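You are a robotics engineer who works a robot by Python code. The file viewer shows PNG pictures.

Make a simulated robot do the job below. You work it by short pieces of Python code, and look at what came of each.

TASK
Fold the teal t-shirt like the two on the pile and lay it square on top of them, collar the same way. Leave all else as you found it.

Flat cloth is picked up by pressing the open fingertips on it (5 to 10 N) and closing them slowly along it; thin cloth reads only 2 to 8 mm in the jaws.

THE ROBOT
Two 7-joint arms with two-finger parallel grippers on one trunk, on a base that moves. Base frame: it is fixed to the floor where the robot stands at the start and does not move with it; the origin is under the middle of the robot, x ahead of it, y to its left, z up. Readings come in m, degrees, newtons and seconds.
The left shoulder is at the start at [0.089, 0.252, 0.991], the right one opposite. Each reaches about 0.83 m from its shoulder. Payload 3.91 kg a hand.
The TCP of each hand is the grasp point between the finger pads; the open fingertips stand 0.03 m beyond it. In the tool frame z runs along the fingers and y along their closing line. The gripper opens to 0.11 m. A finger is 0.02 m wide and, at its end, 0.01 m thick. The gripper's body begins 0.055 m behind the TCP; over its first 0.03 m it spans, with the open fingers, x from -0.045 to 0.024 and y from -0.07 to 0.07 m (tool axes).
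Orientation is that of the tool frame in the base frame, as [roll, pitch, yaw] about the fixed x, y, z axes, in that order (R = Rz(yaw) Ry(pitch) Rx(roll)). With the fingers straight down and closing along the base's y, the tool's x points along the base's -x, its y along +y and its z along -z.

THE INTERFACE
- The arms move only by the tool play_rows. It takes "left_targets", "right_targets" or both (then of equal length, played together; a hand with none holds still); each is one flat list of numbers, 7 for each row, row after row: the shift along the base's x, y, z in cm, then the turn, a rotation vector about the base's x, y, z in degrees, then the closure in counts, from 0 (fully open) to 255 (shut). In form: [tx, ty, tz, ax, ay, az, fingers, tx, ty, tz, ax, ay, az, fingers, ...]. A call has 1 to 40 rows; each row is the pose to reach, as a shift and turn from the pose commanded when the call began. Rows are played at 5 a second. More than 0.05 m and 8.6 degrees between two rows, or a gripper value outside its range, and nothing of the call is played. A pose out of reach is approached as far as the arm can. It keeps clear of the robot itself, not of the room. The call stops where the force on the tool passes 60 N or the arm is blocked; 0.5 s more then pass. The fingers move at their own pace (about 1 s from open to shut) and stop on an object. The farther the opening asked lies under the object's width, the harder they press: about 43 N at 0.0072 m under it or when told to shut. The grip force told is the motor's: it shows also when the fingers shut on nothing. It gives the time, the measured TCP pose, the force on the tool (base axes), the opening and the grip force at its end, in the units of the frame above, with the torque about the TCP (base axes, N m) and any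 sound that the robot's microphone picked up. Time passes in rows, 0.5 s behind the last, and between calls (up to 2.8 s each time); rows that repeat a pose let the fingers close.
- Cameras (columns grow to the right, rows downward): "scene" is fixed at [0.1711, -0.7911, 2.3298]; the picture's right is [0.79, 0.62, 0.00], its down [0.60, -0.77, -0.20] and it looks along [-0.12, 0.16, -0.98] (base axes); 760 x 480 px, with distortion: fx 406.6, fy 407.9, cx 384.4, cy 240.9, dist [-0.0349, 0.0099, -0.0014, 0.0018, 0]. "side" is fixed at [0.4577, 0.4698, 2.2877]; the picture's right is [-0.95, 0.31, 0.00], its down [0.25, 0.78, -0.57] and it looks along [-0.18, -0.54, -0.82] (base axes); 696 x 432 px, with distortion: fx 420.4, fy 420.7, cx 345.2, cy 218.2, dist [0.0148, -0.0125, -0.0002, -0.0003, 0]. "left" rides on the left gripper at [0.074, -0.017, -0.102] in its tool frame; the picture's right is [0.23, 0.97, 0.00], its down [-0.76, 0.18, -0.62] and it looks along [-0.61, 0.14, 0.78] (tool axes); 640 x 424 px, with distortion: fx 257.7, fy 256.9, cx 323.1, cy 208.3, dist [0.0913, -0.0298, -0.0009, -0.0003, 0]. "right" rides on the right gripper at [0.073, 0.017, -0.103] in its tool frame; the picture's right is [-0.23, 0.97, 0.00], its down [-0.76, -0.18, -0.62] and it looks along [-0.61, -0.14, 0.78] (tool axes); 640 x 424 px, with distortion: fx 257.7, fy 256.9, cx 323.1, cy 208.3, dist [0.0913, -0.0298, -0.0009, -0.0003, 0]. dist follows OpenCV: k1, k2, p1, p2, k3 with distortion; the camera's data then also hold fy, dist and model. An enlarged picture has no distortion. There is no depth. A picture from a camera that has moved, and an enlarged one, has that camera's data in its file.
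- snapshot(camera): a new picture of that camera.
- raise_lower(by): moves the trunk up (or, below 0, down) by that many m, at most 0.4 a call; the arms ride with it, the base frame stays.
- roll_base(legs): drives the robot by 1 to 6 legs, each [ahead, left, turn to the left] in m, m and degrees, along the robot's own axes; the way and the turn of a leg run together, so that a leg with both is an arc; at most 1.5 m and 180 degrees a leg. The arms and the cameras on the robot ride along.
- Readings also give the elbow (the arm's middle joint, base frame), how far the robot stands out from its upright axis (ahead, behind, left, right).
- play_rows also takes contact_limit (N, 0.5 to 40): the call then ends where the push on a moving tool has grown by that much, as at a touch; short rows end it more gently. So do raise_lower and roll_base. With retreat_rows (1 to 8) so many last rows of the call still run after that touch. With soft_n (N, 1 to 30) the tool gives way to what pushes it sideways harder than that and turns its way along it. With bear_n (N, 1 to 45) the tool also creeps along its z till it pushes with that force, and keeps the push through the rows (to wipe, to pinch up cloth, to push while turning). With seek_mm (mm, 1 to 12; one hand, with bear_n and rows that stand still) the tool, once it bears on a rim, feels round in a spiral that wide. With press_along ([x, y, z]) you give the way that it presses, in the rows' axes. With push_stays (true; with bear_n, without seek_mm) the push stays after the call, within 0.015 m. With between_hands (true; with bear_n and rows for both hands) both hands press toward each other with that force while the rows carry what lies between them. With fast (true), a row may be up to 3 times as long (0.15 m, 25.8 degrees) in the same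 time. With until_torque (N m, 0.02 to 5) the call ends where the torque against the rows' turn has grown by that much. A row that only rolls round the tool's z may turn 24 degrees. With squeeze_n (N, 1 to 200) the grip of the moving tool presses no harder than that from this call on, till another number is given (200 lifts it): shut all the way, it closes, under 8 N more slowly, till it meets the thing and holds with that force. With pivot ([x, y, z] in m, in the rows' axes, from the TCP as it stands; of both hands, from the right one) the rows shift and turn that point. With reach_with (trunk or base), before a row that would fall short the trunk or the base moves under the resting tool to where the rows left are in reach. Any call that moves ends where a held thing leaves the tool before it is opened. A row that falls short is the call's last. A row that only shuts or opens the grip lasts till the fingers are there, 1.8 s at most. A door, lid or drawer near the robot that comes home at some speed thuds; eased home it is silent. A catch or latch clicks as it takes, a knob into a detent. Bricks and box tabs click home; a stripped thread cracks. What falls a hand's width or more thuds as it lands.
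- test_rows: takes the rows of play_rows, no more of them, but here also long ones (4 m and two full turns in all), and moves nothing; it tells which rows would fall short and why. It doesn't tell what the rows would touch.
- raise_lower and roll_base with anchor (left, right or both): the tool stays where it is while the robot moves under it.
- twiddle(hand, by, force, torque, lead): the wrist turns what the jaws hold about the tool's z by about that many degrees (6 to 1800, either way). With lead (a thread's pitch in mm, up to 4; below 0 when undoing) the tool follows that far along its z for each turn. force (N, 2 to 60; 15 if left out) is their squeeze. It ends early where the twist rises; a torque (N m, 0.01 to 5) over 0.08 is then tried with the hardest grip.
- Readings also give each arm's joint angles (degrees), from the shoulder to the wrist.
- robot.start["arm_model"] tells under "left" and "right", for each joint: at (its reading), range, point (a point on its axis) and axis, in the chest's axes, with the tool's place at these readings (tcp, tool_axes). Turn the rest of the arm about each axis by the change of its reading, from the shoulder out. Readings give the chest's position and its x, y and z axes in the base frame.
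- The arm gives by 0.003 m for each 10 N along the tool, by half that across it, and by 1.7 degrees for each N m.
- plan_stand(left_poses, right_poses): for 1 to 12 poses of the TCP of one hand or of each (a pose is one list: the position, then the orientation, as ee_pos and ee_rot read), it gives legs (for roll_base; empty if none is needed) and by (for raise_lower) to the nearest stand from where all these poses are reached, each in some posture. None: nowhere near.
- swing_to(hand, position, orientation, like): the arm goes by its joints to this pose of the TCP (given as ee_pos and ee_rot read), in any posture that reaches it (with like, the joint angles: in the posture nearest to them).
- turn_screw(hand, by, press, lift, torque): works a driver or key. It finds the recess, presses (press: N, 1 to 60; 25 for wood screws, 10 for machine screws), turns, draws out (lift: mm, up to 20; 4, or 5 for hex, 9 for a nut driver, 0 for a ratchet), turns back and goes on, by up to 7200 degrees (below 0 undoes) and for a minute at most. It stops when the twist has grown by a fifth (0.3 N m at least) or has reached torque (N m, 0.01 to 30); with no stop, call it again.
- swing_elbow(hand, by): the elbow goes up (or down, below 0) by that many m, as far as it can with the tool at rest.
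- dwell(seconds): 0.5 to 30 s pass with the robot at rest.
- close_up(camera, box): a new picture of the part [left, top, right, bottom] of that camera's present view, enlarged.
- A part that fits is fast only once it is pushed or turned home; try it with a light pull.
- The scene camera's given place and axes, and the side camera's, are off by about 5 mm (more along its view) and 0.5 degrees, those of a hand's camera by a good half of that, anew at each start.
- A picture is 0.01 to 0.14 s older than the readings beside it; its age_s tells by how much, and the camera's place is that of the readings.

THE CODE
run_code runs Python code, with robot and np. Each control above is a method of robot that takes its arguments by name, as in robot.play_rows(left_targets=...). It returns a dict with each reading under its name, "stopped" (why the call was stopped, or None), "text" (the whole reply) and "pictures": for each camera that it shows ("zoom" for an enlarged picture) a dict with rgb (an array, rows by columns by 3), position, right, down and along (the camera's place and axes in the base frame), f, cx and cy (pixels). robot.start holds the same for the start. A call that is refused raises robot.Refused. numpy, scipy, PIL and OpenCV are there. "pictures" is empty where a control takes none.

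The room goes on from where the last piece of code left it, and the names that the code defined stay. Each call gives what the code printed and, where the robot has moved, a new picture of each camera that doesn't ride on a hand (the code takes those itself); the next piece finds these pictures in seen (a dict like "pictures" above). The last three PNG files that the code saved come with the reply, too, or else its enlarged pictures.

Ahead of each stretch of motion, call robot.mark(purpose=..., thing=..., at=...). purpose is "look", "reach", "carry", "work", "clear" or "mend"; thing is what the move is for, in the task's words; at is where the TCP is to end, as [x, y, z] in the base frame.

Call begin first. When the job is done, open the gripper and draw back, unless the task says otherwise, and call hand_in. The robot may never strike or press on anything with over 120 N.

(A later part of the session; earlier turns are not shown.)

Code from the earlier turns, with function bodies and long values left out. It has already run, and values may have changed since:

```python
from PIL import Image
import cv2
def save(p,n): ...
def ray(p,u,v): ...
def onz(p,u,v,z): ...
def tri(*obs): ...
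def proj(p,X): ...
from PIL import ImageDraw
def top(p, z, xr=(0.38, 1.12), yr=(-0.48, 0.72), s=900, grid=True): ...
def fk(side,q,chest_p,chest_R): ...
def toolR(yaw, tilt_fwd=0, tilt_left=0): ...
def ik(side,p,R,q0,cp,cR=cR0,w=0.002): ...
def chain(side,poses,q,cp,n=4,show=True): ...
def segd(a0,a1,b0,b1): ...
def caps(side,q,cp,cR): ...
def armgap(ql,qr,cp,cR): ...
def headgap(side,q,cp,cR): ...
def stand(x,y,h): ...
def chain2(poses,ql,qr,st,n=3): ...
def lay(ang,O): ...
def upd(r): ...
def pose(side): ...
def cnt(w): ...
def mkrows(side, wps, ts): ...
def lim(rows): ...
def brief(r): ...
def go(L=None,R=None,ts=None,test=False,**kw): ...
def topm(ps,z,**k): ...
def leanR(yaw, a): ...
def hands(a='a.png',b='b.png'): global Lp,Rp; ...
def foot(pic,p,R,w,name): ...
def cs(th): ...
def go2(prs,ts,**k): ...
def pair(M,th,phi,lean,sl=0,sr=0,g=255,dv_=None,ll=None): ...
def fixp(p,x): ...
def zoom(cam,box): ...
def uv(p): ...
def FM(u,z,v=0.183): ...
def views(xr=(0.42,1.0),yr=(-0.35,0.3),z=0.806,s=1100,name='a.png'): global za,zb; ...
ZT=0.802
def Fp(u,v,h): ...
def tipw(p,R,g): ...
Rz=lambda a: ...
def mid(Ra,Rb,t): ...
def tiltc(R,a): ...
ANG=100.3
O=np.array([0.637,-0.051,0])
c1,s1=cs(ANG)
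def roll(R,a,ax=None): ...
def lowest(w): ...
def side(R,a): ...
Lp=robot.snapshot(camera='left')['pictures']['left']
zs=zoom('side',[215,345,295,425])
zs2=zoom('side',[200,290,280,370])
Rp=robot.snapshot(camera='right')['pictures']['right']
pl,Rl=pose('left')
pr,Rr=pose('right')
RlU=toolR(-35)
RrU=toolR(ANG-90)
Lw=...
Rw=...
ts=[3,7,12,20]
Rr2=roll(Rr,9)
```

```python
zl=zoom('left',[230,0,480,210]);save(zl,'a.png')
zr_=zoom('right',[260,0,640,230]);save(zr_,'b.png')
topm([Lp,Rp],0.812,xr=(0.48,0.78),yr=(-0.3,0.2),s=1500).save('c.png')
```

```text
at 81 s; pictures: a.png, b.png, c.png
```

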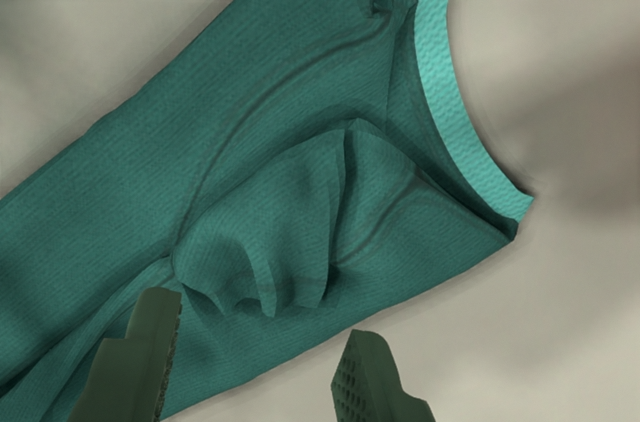

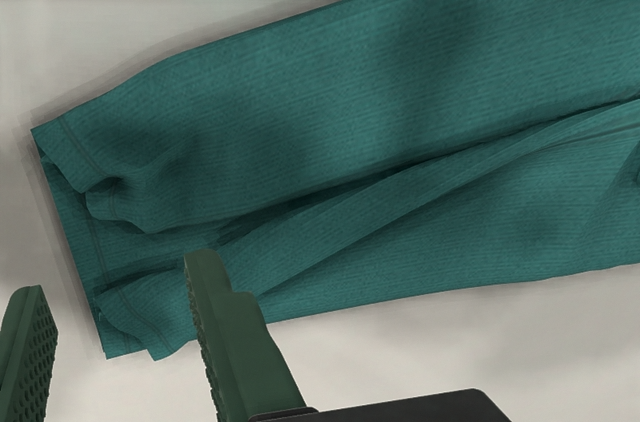

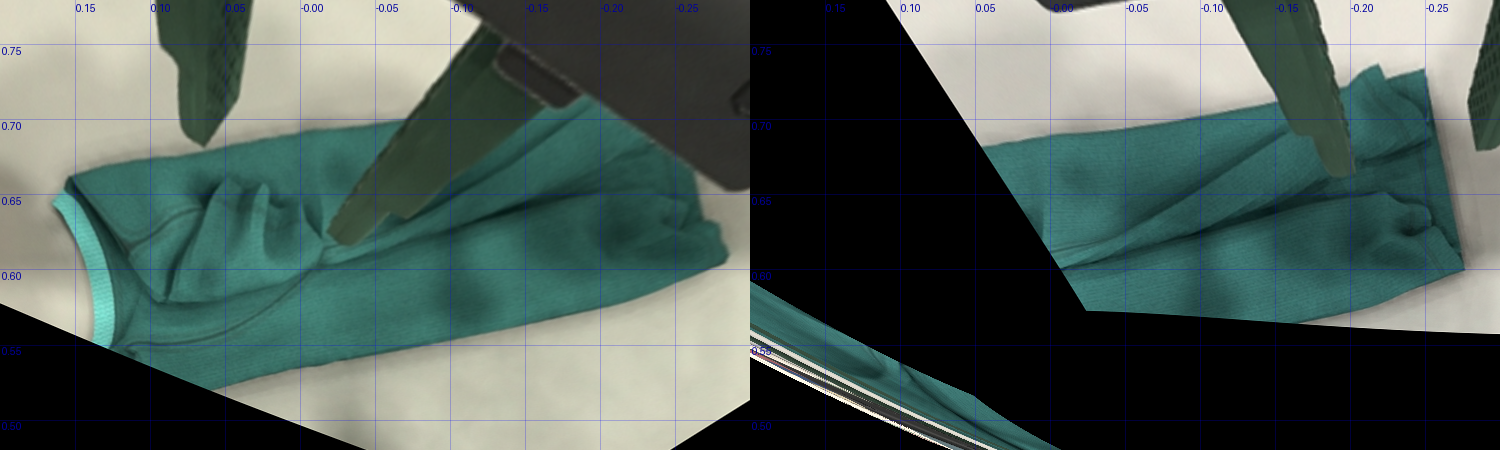

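```python
zs=zoom('side',[205,290,275,350]);save(zs,'a.png')
zr2=zoom('right',[270,110,430,220]);save(zr2,'b.png')
zl2=zoom('left',[270,55,420,175]);save(zl2,'c.png')
L2=Lp;R2=Rp
```

```text
at 81 s; pictures: a.png, b.png, c.png
```

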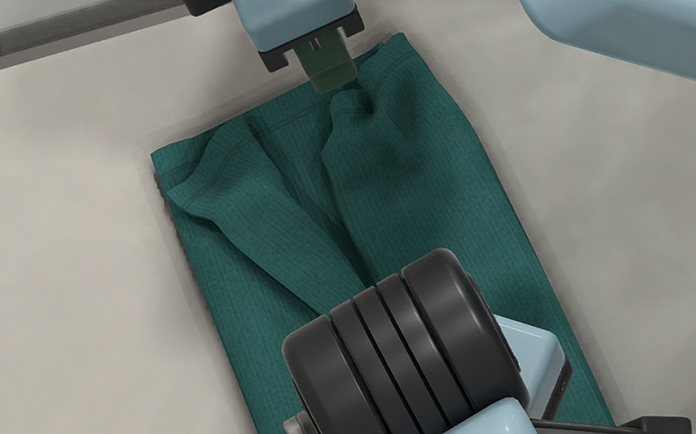

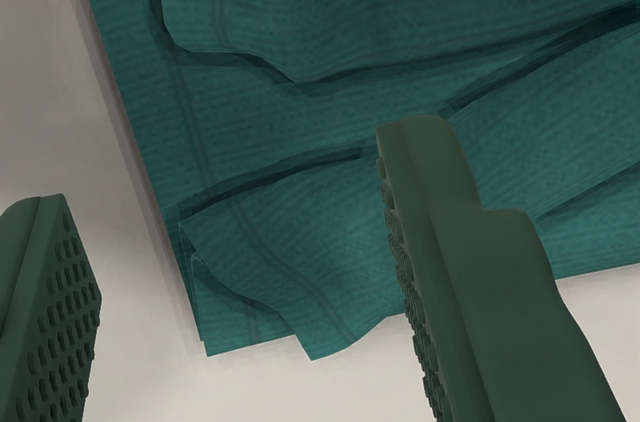

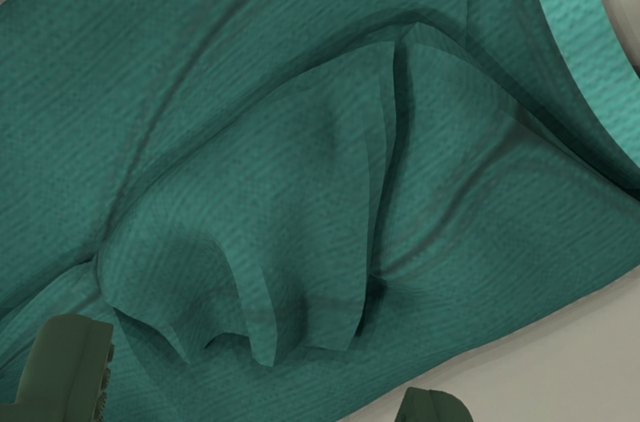

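```python
print('corner tip',tri((zs,167,194),(zr2,310,360)))
print('fold corner',tri((zs,151,155),(zr2,208,355)))
print('hairpin',tri((zs,245,114),(zr2,180,222)))
print('near corner',tri((zs,401,32),(zr_,31,130)))
for z in(0.815,0.825,0.835): print(z,[onz(zl2,*q,z)[:2] for q in((193,365),(265,366),(350,350),(100,262),(410,22))])
for q in((640,262),(335,421)): print(uv(onz(zl2,*q,0.807)))
print('neckfar',uv(onz(L2,458,100,0.805)),'near fold',uv(onz(L2,310,0,0.806)),uv(onz(L2,200,105,0.806)),uv(onz(L2,92,203,0.806)))
```

```text
corner tip (array([ 0.727 , -0.2191,  0.825 ]), [0.001, 0.001])
fold corner (array([ 0.7337, -0.2481,  0.8125]), [0.0007, 0.0007])
hairpin (array([ 0.6842, -0.2522,  0.8199]), [0.0013, 0.0013])
near corner (array([ 0.6006, -0.2762,  0.81  ]), [0.0003, 0.0003])
0.815 [array([0.6471, 0.0021]), array([0.6561, 0.0235]), array([0.6608, 0.0507]), array([ 0.6054, -0.01  ]), array([0.578 , 0.0931])]
0.825 [array([0.6424, 0.0046]), array([0.651 , 0.0252]), array([0.6556, 0.0514]), array([ 0.6022, -0.0071]), array([0.5759, 0.0922])]
0.835 [array([0.6377, 0.0071]), array([0.646 , 0.0269]), array([0.6504, 0.0521]), array([ 0.5991, -0.0041]), array([0.5737, 0.0914])]
[0.0668 0.4044]
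[0.0668 0.2975]
neckfar [0.0496 0.4326] near fold [-0.0959  0.3487] [-0.0869  0.2066] [-0.0711 -0.0076]
at 81 s; pictures: none, as the robot has not moved
```

```python
RL3=roll(toolR(-95),-11);RR3=roll(toolR(ANG-180),-11);w3=cnt(0.036)
tL3=np.array([0.643,0.029,ZT+0.019]);tR3=np.array([0.720,-0.221,ZT+0.015])
robot.mark(purpose='mend',thing='teal t-shirt',at=tipw(tL3,RL3,0)[0].tolist())
Lw=[tipw(tL3+[0,0,0.035],RL3,w3)];Rw=[tipw(tR3+[0,0,0.03],RR3,w3)]
go(Lw,Rw,[17],test=True)
```

```text
L step (np.float64(1.0), 5.4)
R step (np.float64(1.03), 8.0)
every row is in reach
at 81 s; pictures: scene, side
```

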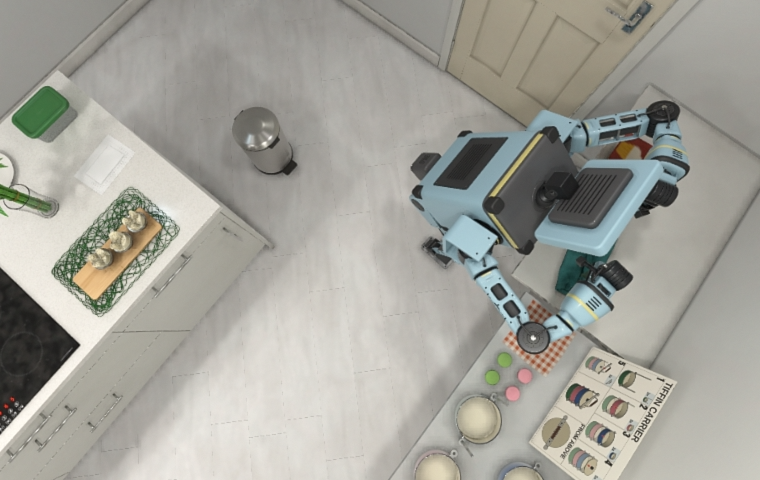

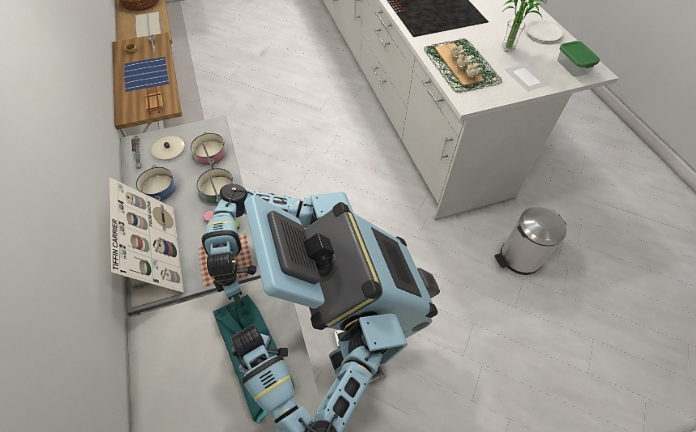

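```python
r=go(Lw,Rw,[17])
hands('a.png','b.png')
zl3=zoom('left',[220,60,440,210]);save(zl3,'a.png')
zr3=zoom('right',[220,60,440,210]);save(zr3,'b.png')
save(Lp,'c.png')
```

```text
L step (np.float64(1.0), 5.4)
R step (np.float64(1.03), 8.0)
stopped: None t 84.8
left [0.6475, 0.0316, 0.8846] [-169.2, 2.8, 85.0] F [-0.3, 0.0, 0.1] w 0.0361 g 0.0 q [132.3, 42.7, -84.4, 106.0, 108.0, -101.1, -29.0]
right [0.7232, -0.219, 0.8775] [-168.9, -0.1, 99.8] F [-0.1, 0.5, 0.3] w 0.0366 g 0.1 q [136.0, 14.8, -92.8, 75.9, -72.0, 99.0, -38.4]
   left joints allow a turn about the tool's z of: [140.0, -210.0]
   right joints allow a turn about the tool's z of: [230.0, -130.0]
   trunk travel left (down, up): [-0.252, 0.263]
   robot x, y, heading: [0.1684, -0.1525, -0.4]
   chest position: [0.2449, -0.1562, 1.0046]
at 85 s; pictures: scene, side, a.png, b.png, c.png
```

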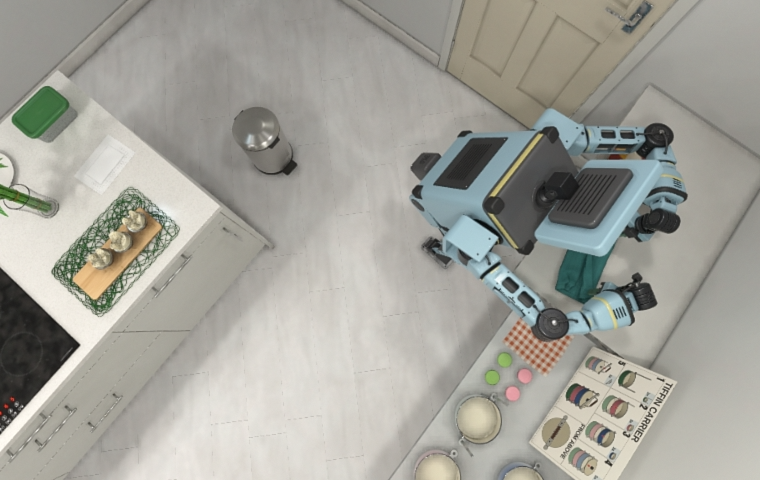

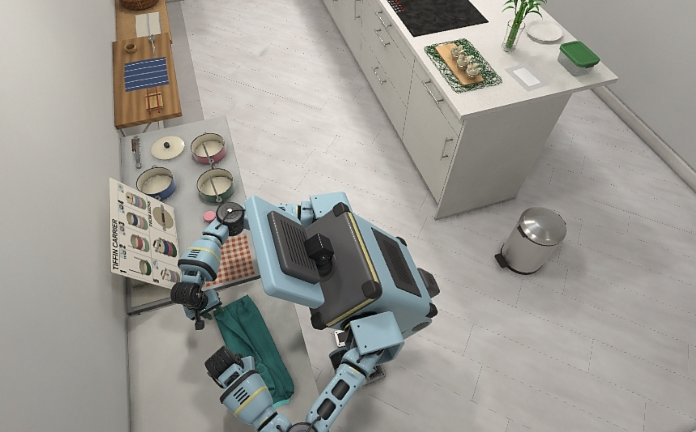

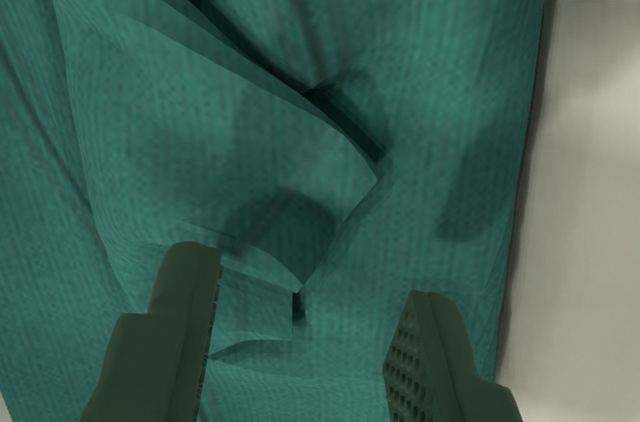

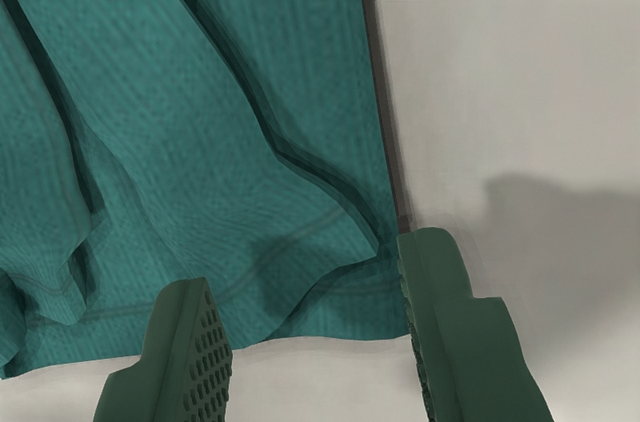

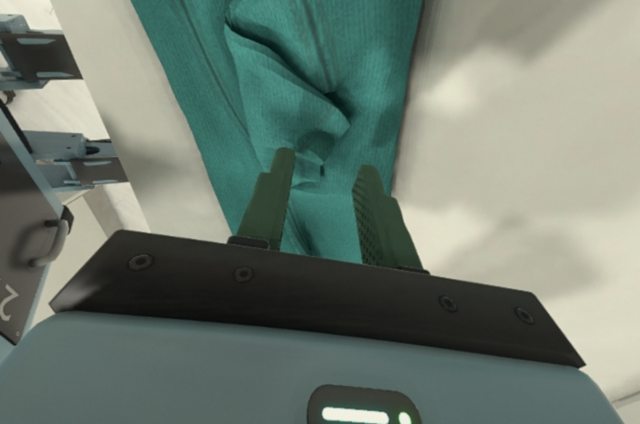

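```python
print('cuff outer',tri((zl2,350,350),(zl3,378,180)))
print('cuff ridge',tri((zl2,272,366),(zl3,299,291)))
print('cuff inner',tri((zl2,193,365),(zl3,292,340)))
print('seam dent',tri((zl2,372,280),(zl3,312,92)))
print('hem tip',tri((zs,167,194),(zr2,310,360),(zr3,379,254)))
```

```text
cuff outer (array([0.6512, 0.0513, 0.8346]), [0.0009, 0.0009])
cuff ridge (array([0.6404, 0.0303, 0.849 ]), [0.0009, 0.0009])
cuff inner (array([0.6389, 0.0063, 0.8329]), [0.0003, 0.0003])
seam dent (array([0.6347, 0.0638, 0.8298]), [0.0006, 0.0006])
hem tip (array([ 0.7295, -0.2204,  0.8224]), [0.0028, 0.0009, 0.0029])
at 85 s; pictures: none, as the robot has not moved
```

```python
tL3=np.array([0.639,0.034,ZT+0.026]);tR3=np.array([0.718,-0.219,ZT+0.015])
Lw=[tipw(tL3,RL3,w3),tipw(tL3-0.008*s1,RL3,255),tipw(tL3-0.008*s1,RL3,255)]
Rw=[tipw(tR3,RR3,w3),tipw(tR3-0.008*s1,RR3,255),tipw(tR3-0.008*s1,RR3,255)]
r=go(Lw,Rw,[4,10,12])
zl3=zoom('left',[220,60,440,210]);save(zl3,'a.png')
zr3=zoom('right',[220,60,440,210]);save(zr3,'b.png')
```

```text
L step (np.float64(0.95), 0.12)
R step (np.float64(1.07), 0.18)
stopped: None t 87.9
left [0.6388, 0.0332, 0.8575] [-169.4, 2.9, 85.2] F [-0.9, -0.4, -0.4] w 0.001 g 42.8 q [129.3, 44.3, -84.9, 109.6, 105.3, -98.4, -27.8]
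right [0.716, -0.22, 0.8463] [-169.0, 0.0, 100.4] F [0.3, 0.8, 0.2] w 0.0023 g 43.1 q [133.3, 15.8, -93.9, 79.1, -74.1, 96.2, -37.2]
   left joints allow a turn about the tool's z of: [140.0, -210.0]
   right joints allow a turn about the tool's z of: [230.0, -130.0]
   trunk travel left (down, up): [-0.252, 0.263]
   robot x, y, heading: [0.1684, -0.1525, -0.4]
   chest position: [0.2449, -0.1562, 1.0046]
at 88 s; pictures: scene, side, a.png, b.png
```

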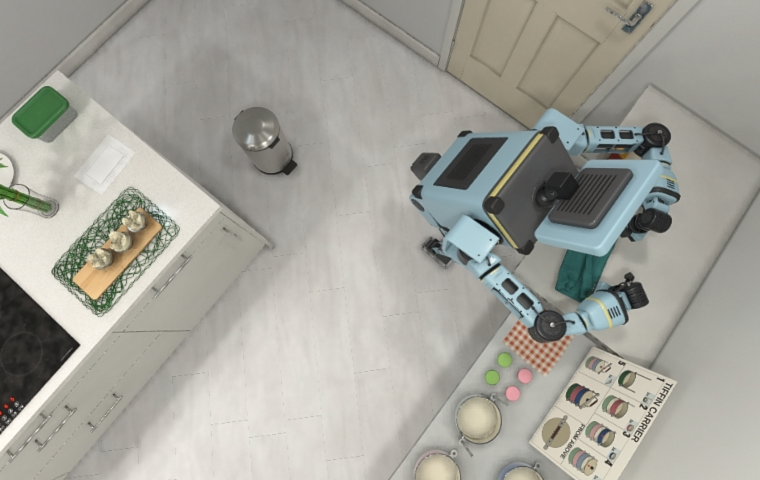

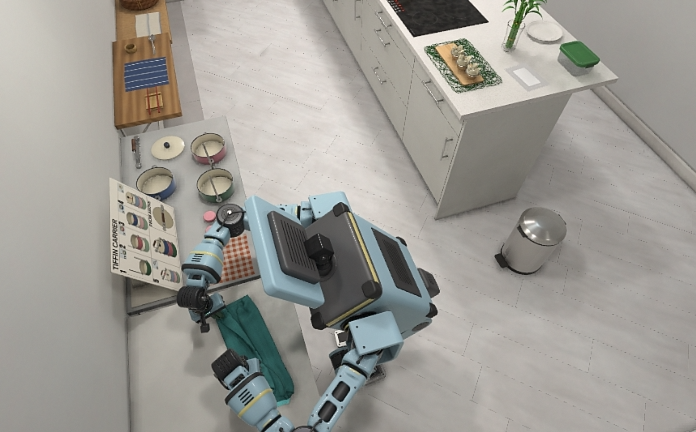

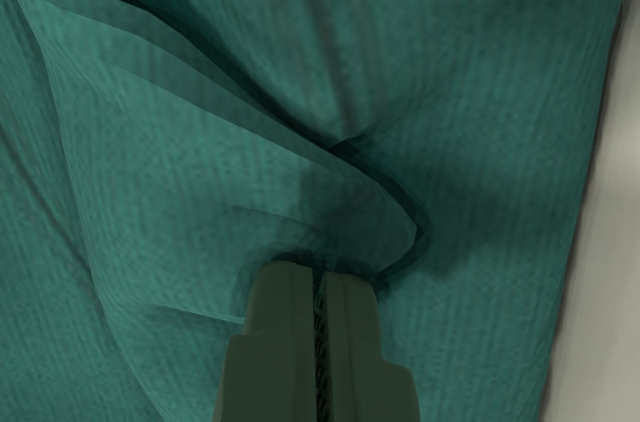

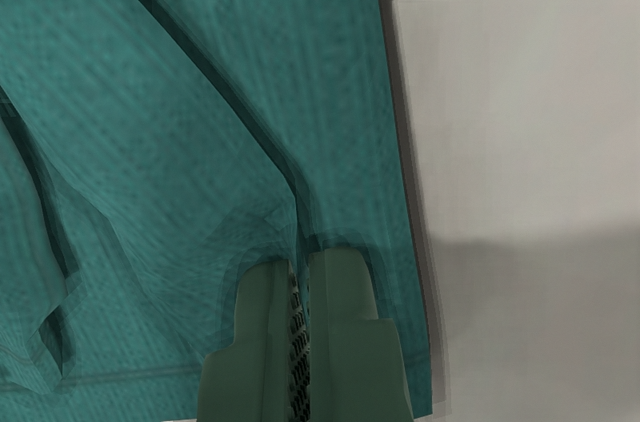

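```python
Lw=[tipw(tL3+0.012*s1+[0,0,0.03],RL3,255)];Rw=[tipw(tR3+0.004*s1+[0,0,0.012],RR3,255)]
r=go(Lw,Rw,[4])
zl3=zoom('left',[200,30,460,210]);save(zl3,'a.png')
zr3=zoom('right',[200,30,460,210]);save(zr3,'b.png')
```

```text
L step (np.float64(1.2), 0.02)
R step (np.float64(0.58), 0.03)
stopped: None t 89.1
left [0.6565, 0.0369, 0.886] [-169.5, 3.1, 85.1] F [-0.1, -0.4, 0.1] w 0.001 g 43.3 q [132.4, 42.9, -84.3, 104.3, 107.7, -101.4, -30.9]
right [0.7275, -0.2168, 0.8577] [-169.0, 0.0, 100.4] F [0.1, 0.1, 0.4] w 0.0023 g 42.5 q [134.6, 14.3, -94.2, 75.2, -72.9, 97.1, -39.5]
   left joints allow a turn about the tool's z of: [140.0, -220.0]
   right joints allow a turn about the tool's z of: [230.0, -130.0]
   trunk travel left (down, up): [-0.252, 0.263]
   robot x, y, heading: [0.1684, -0.1525, -0.4]
   chest position: [0.2448, -0.1561, 1.0049]
at 90 s; pictures: scene, side, a.png, b.png
```

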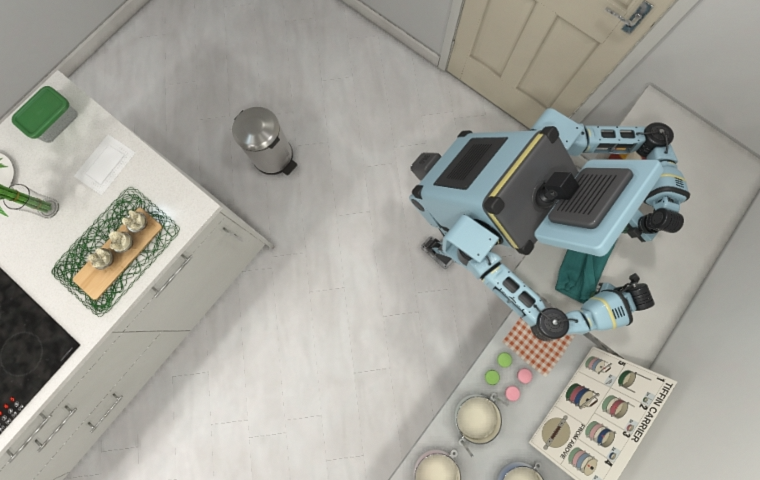

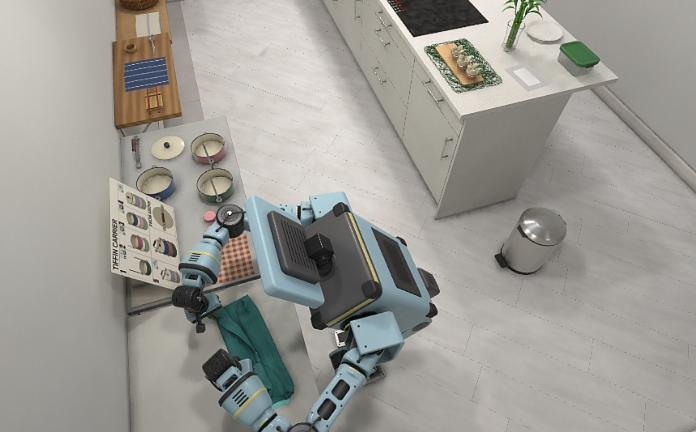

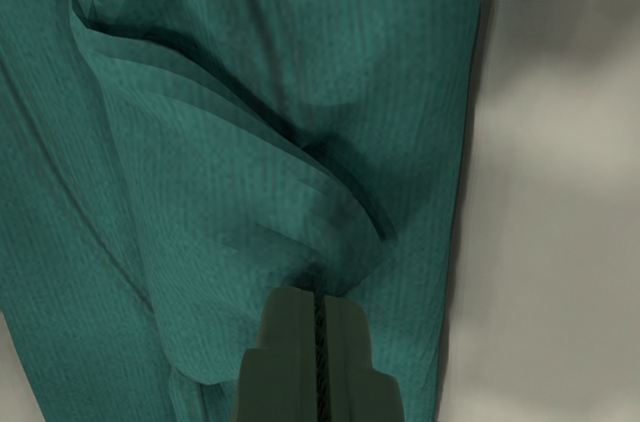

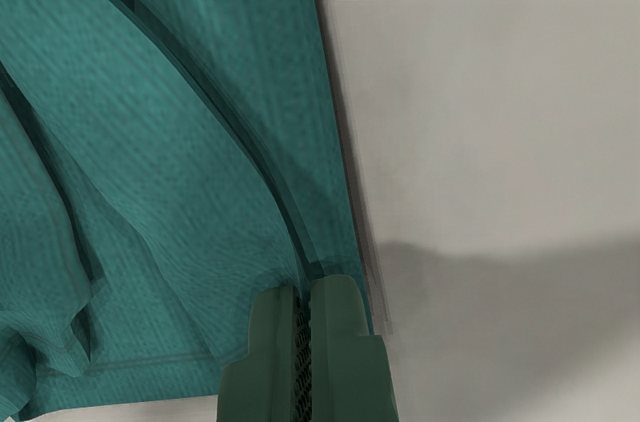

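```python
print(proj(zl3,[[0.6512,0.0513,0.8346],[0.6389,0.0063,0.8329],[0.6347,0.0638,0.8298]]))
a=zoom('scene',[600,215,660,275]);b=zoom('side',[215,345,295,415]);save(a,'a.png');save(b,'b.png')
Rp=robot.snapshot(camera='right')['pictures']['right'];save(Rp,'c.png')
```

```text
[[334.9723 223.0402]
 [271.7385 353.3298]
 [281.7188 154.2341]]
at 90 s; pictures: a.png, b.png, c.png
```

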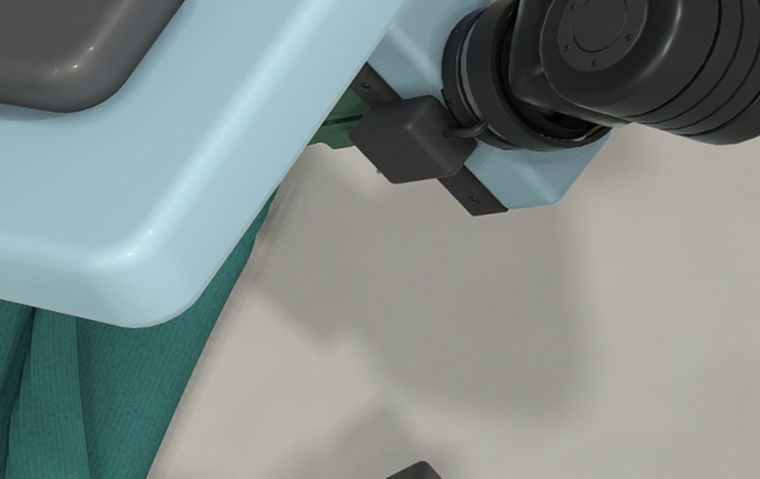

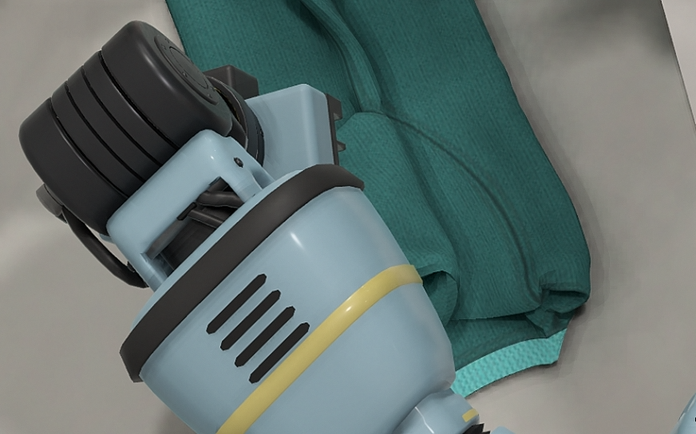

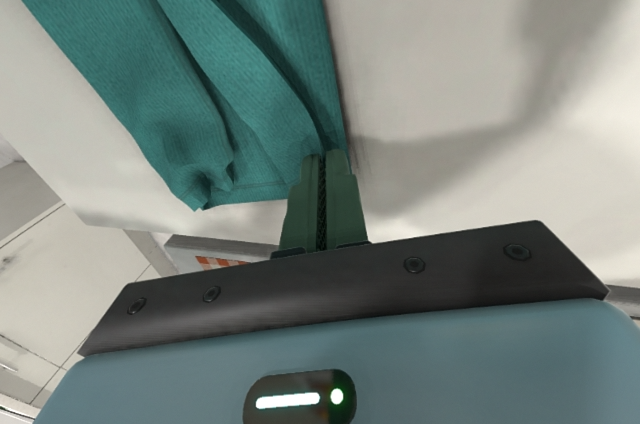

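```python
RL4=toolR(-95);RR4=toolR(ANG-180)
Lw=[tipw(Fp(0.095,0.297,0.10),mid(RL3,RL4,.5),255),tipw(Fp(0.155,0.297,0.092),RL4,255)]
Rw=[tipw(Fp(0.09,0.03,0.042),mid(RR3,RR4,.5),255),tipw(Fp(0.122,0.022,0.036),RR4,255)]
robot.mark(purpose='mend',thing='teal t-shirt',at=Lw[-1][0].tolist())
r=go(Lw,Rw,[5,10])
views();hands('b.png','c.png')
```

```text
L step (np.float64(2.09), 1.45)
R step (np.float64(1.01), 1.45)
stopped: None t 92.4
left [0.7772, 0.0527, 0.9262] [-179.9, 0.0, 85.3] F [-0.6, 0.3, -0.3] w 0.0009 g 43.2 q [136.5, 33.5, -84.8, 79.5, 96.7, -102.4, -47.2]
right [0.7923, -0.2223, 0.869] [-179.8, 0.3, 100.5] F [0.7, -0.2, 0.8] w 0.0023 g 43.4 q [135.8, 12.2, -94.3, 66.1, -80.6, 91.9, -47.1]
   left joints allow a turn about the tool's z of: [120.0, -220.0]
   right joints allow a turn about the tool's z of: [220.0, -120.0]
   trunk travel left (down, up): [-0.252, 0.263]
   robot x, y, heading: [0.1684, -0.1525, -0.4]
   chest position: [0.245, -0.1559, 1.0029]
at 93 s; pictures: scene, side, a.png, b.png, c.png
```

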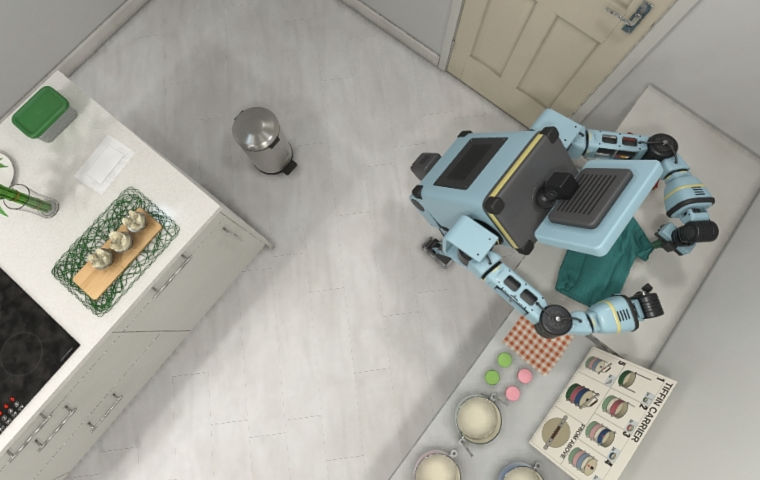

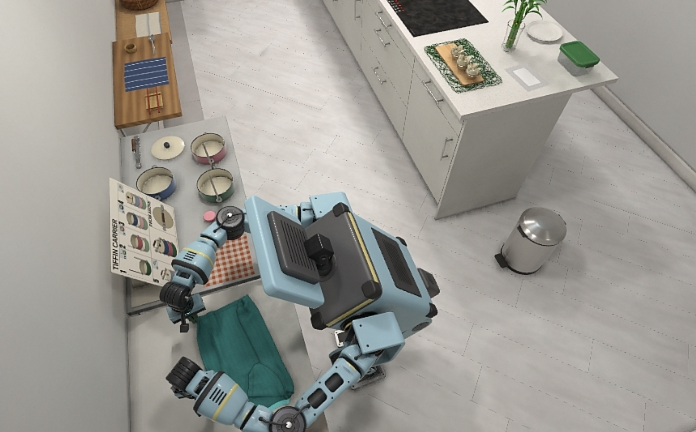

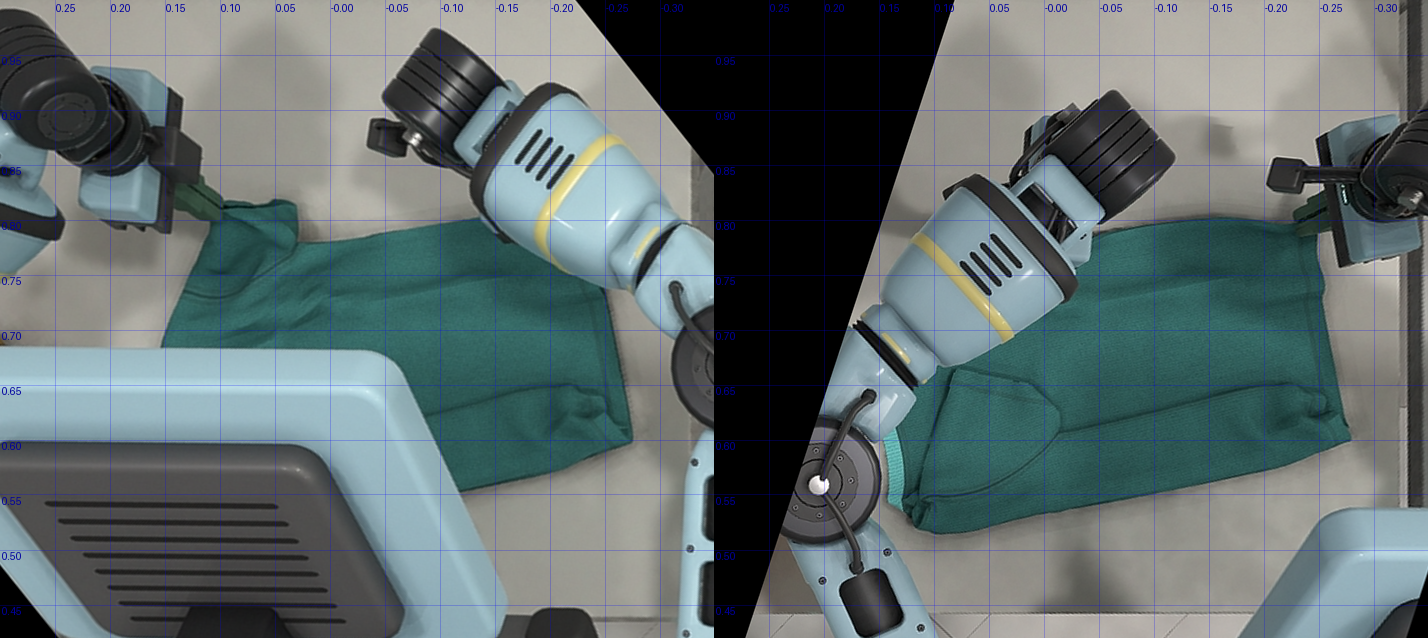

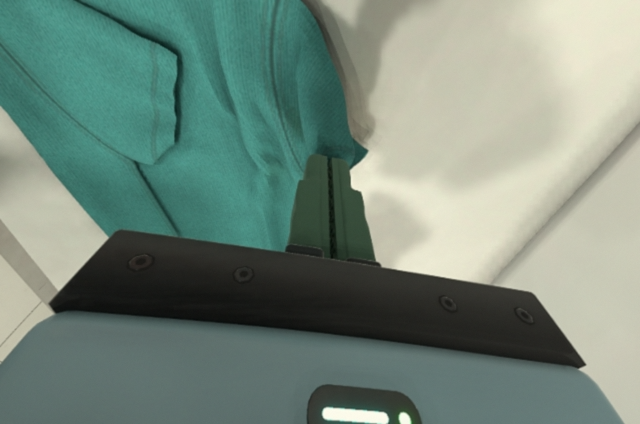

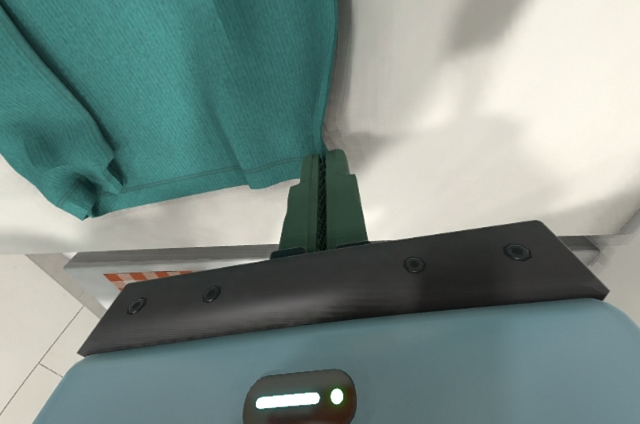

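```python
def arc(r,a,u0=0.084,h0=0.005): return u0+r*np.cos(np.radians(a)),h0+r*np.sin(np.radians(a))
Lw=[];Rw=[]
for a,la in((85,8),(120,18),(152,24)):
    u,h=arc(0.118,a);Lw.append(tipw(Fp(u,0.298,h),roll(RL4,la),255))
    u,h=arc(0.054,a);Rw.append(tipw(Fp(u,0.02,h),roll(RR4,la*1.4),255))
go(Lw,Rw,[5,10,15],test=True)
robot.mark(purpose='work',thing='teal t-shirt',at=Lw[-1][0].tolist())
r=go(Lw,Rw,[5,10,15])
views();hands('b.png','c.png')
```

```text
L step (np.float64(1.89), 2.17)
R step (np.float64(1.17), 3.04)
every row is in reach
L step (np.float64(1.89), 2.17)
R step (np.float64(1.17), 3.04)
stopped: None t 96.1
left [0.5885, 0.0202, 0.8887] [156.8, -6.2, 86.6] F [0.3, -0.5, -0.2] w 0.0009 g 43.1 q [138.2, 46.2, -86.3, 140.2, 81.6, -97.4, -1.8]
right [0.6937, -0.2452, 0.8569] [146.1, -0.4, 100.2] F [0.5, 0.2, 0.1] w 0.002 g 43.2 q [139.0, 33.4, -99.9, 122.7, -116.3, 75.9, -5.8]
   left joints allow a turn about the tool's z of: [170.0, -170.0]
   right joints allow a turn about the tool's z of: [210.0, -180.0]
   trunk travel left (down, up): [-0.252, 0.263]
   robot x, y, heading: [0.1684, -0.1525, -0.4]
   chest position: [0.2449, -0.1564, 1.005]
at 96 s; pictures: scene, side, a.png, b.png, c.png
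```

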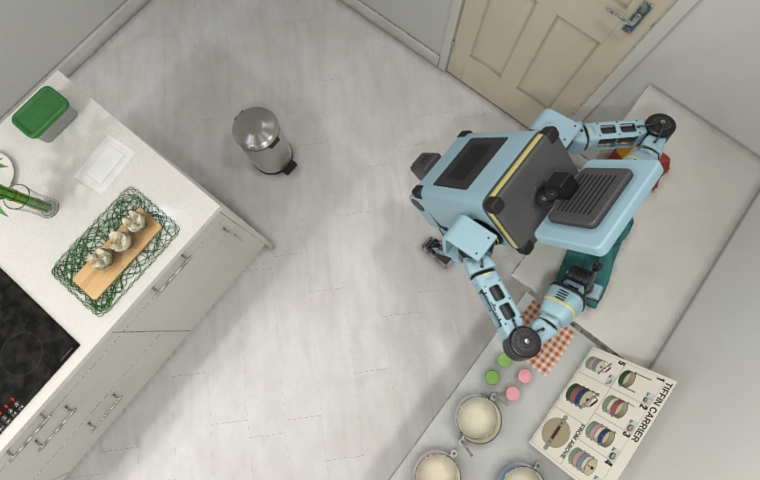

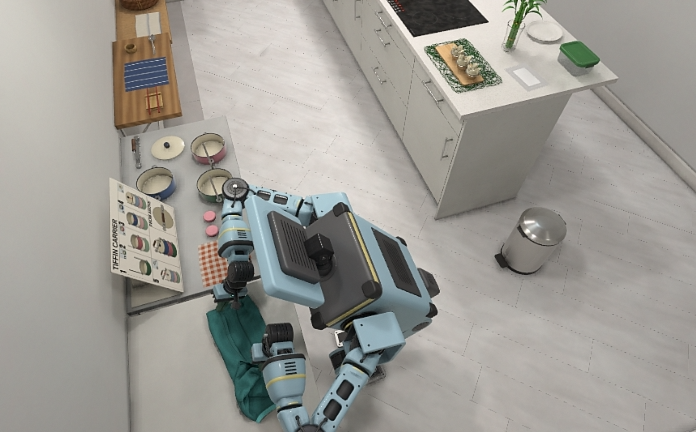

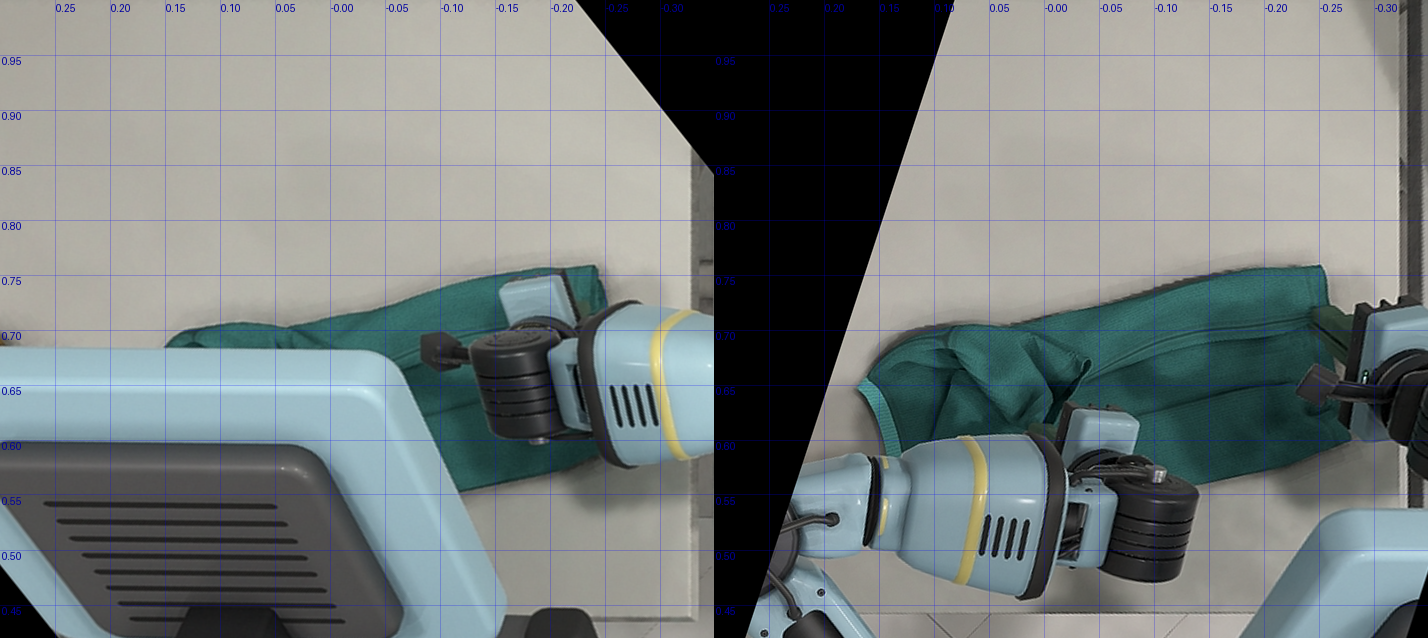

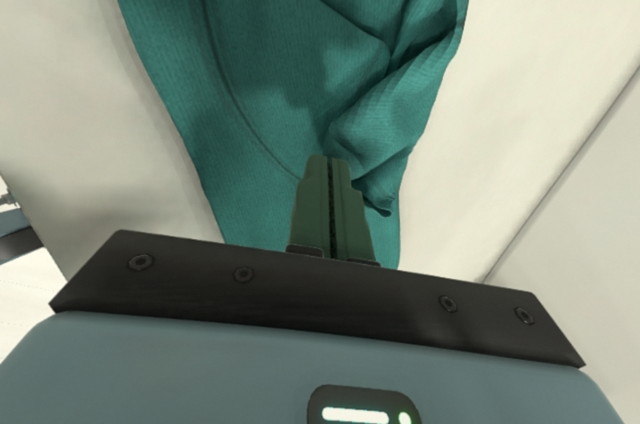

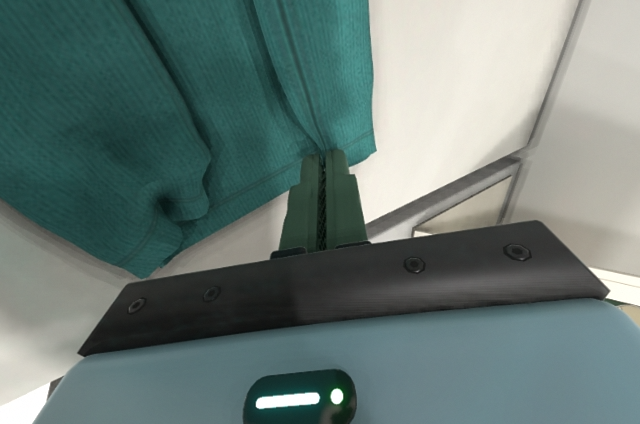

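```python
def topuv(p,z,ur=(-0.14,0.14),vr=(-0.04,0.48),s=2000):
    H=int((ur[1]-ur[0])*s);W=int((vr[1]-vr[0])*s)
    ii,jj=np.mgrid[0:H,0:W];U=ur[1]-ii/s;V=vr[1]-jj/s
    X=O+(V[...,None]-0.22)*c1+U[...,None]*s1+[0,0,z]
    m=proj(p,X.reshape(-1,3)).reshape(H,W,2).astype(np.float32)
    im=Image.fromarray(cv2.remap(p['rgb'],m[...,0],m[...,1],cv2.INTER_CUBIC));d=ImageDraw.Draw(im,'RGBA')
    for u in np.arange(-0.2,0.2,0.02):
        y=(ur[1]-u)*s;d.line([(0,y),(W,y)],fill=(255,0,0,70));d.text((2,y),'%.2f'%u,fill=(200,0,0,255))
    for v in np.arange(-0.1,0.55,0.05):
        x=(vr[1]-v)*s;d.line([(x,0),(x,H)],fill=(255,0,0,70));d.text((x+2,2),'%.2f'%v,fill=(200,0,0,255))
    return im
zs=zoom('side',[190,285,315,428]);save(zs,'b.png')
topuv(zs,0.81).save('a.png')
```

```text
at 96 s; pictures: b.png, a.png
```

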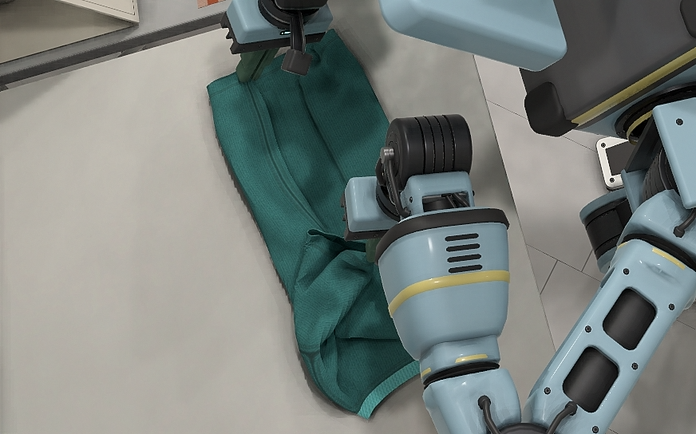

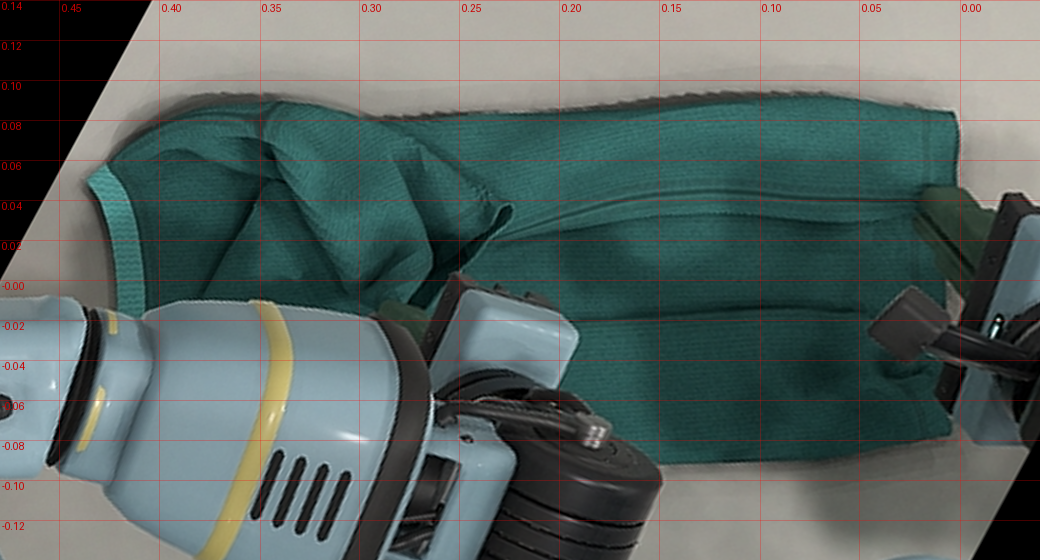

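```python
Lw=[tipw(Fp(-0.056,0.312,0.042),roll(toolR(-80),12),255)];Rw=[tipw(Fp(0.026,0.018,0.019),roll(RR4,36),255)]
r=go(Lw,Rw,[7])
zs=zoom('side',[190,285,315,428]);save(zs,'b.png')
topuv(zs,0.81).save('a.png')
Lp=robot.snapshot(camera='left')['pictures']['left'];save(Lp,'c.png')
```

```text
L step (np.float64(0.72), 4.03)
R step (np.float64(0.37), 0.46)
stopped: None t 97.9
left [0.559, 0.0282, 0.8729] [167.9, 0.1, 99.5] F [0.6, -0.1, 0.1] w 0.0009 g 43.0 q [136.1, 49.8, -85.5, 140.2, 91.4, -94.9, 10.0]
right [0.6812, -0.2486, 0.8445] [144.2, -0.3, 100.2] F [0.8, 0.4, 1.0] w 0.002 g 43.4 q [137.6, 34.4, -101.3, 126.6, -121.4, 76.6, -2.2]
   left joints allow a turn about the tool's z of: [180.0, -160.0]
   right joints allow a turn about the tool's z of: [210.0, -190.0]
   trunk travel left (down, up): [-0.252, 0.263]
   robot x, y, heading: [0.1684, -0.1525, -0.4]
   chest position: [0.2447, -0.1561, 1.0057]
at 98 s; pictures: scene, side, b.png, a.png, c.png
```

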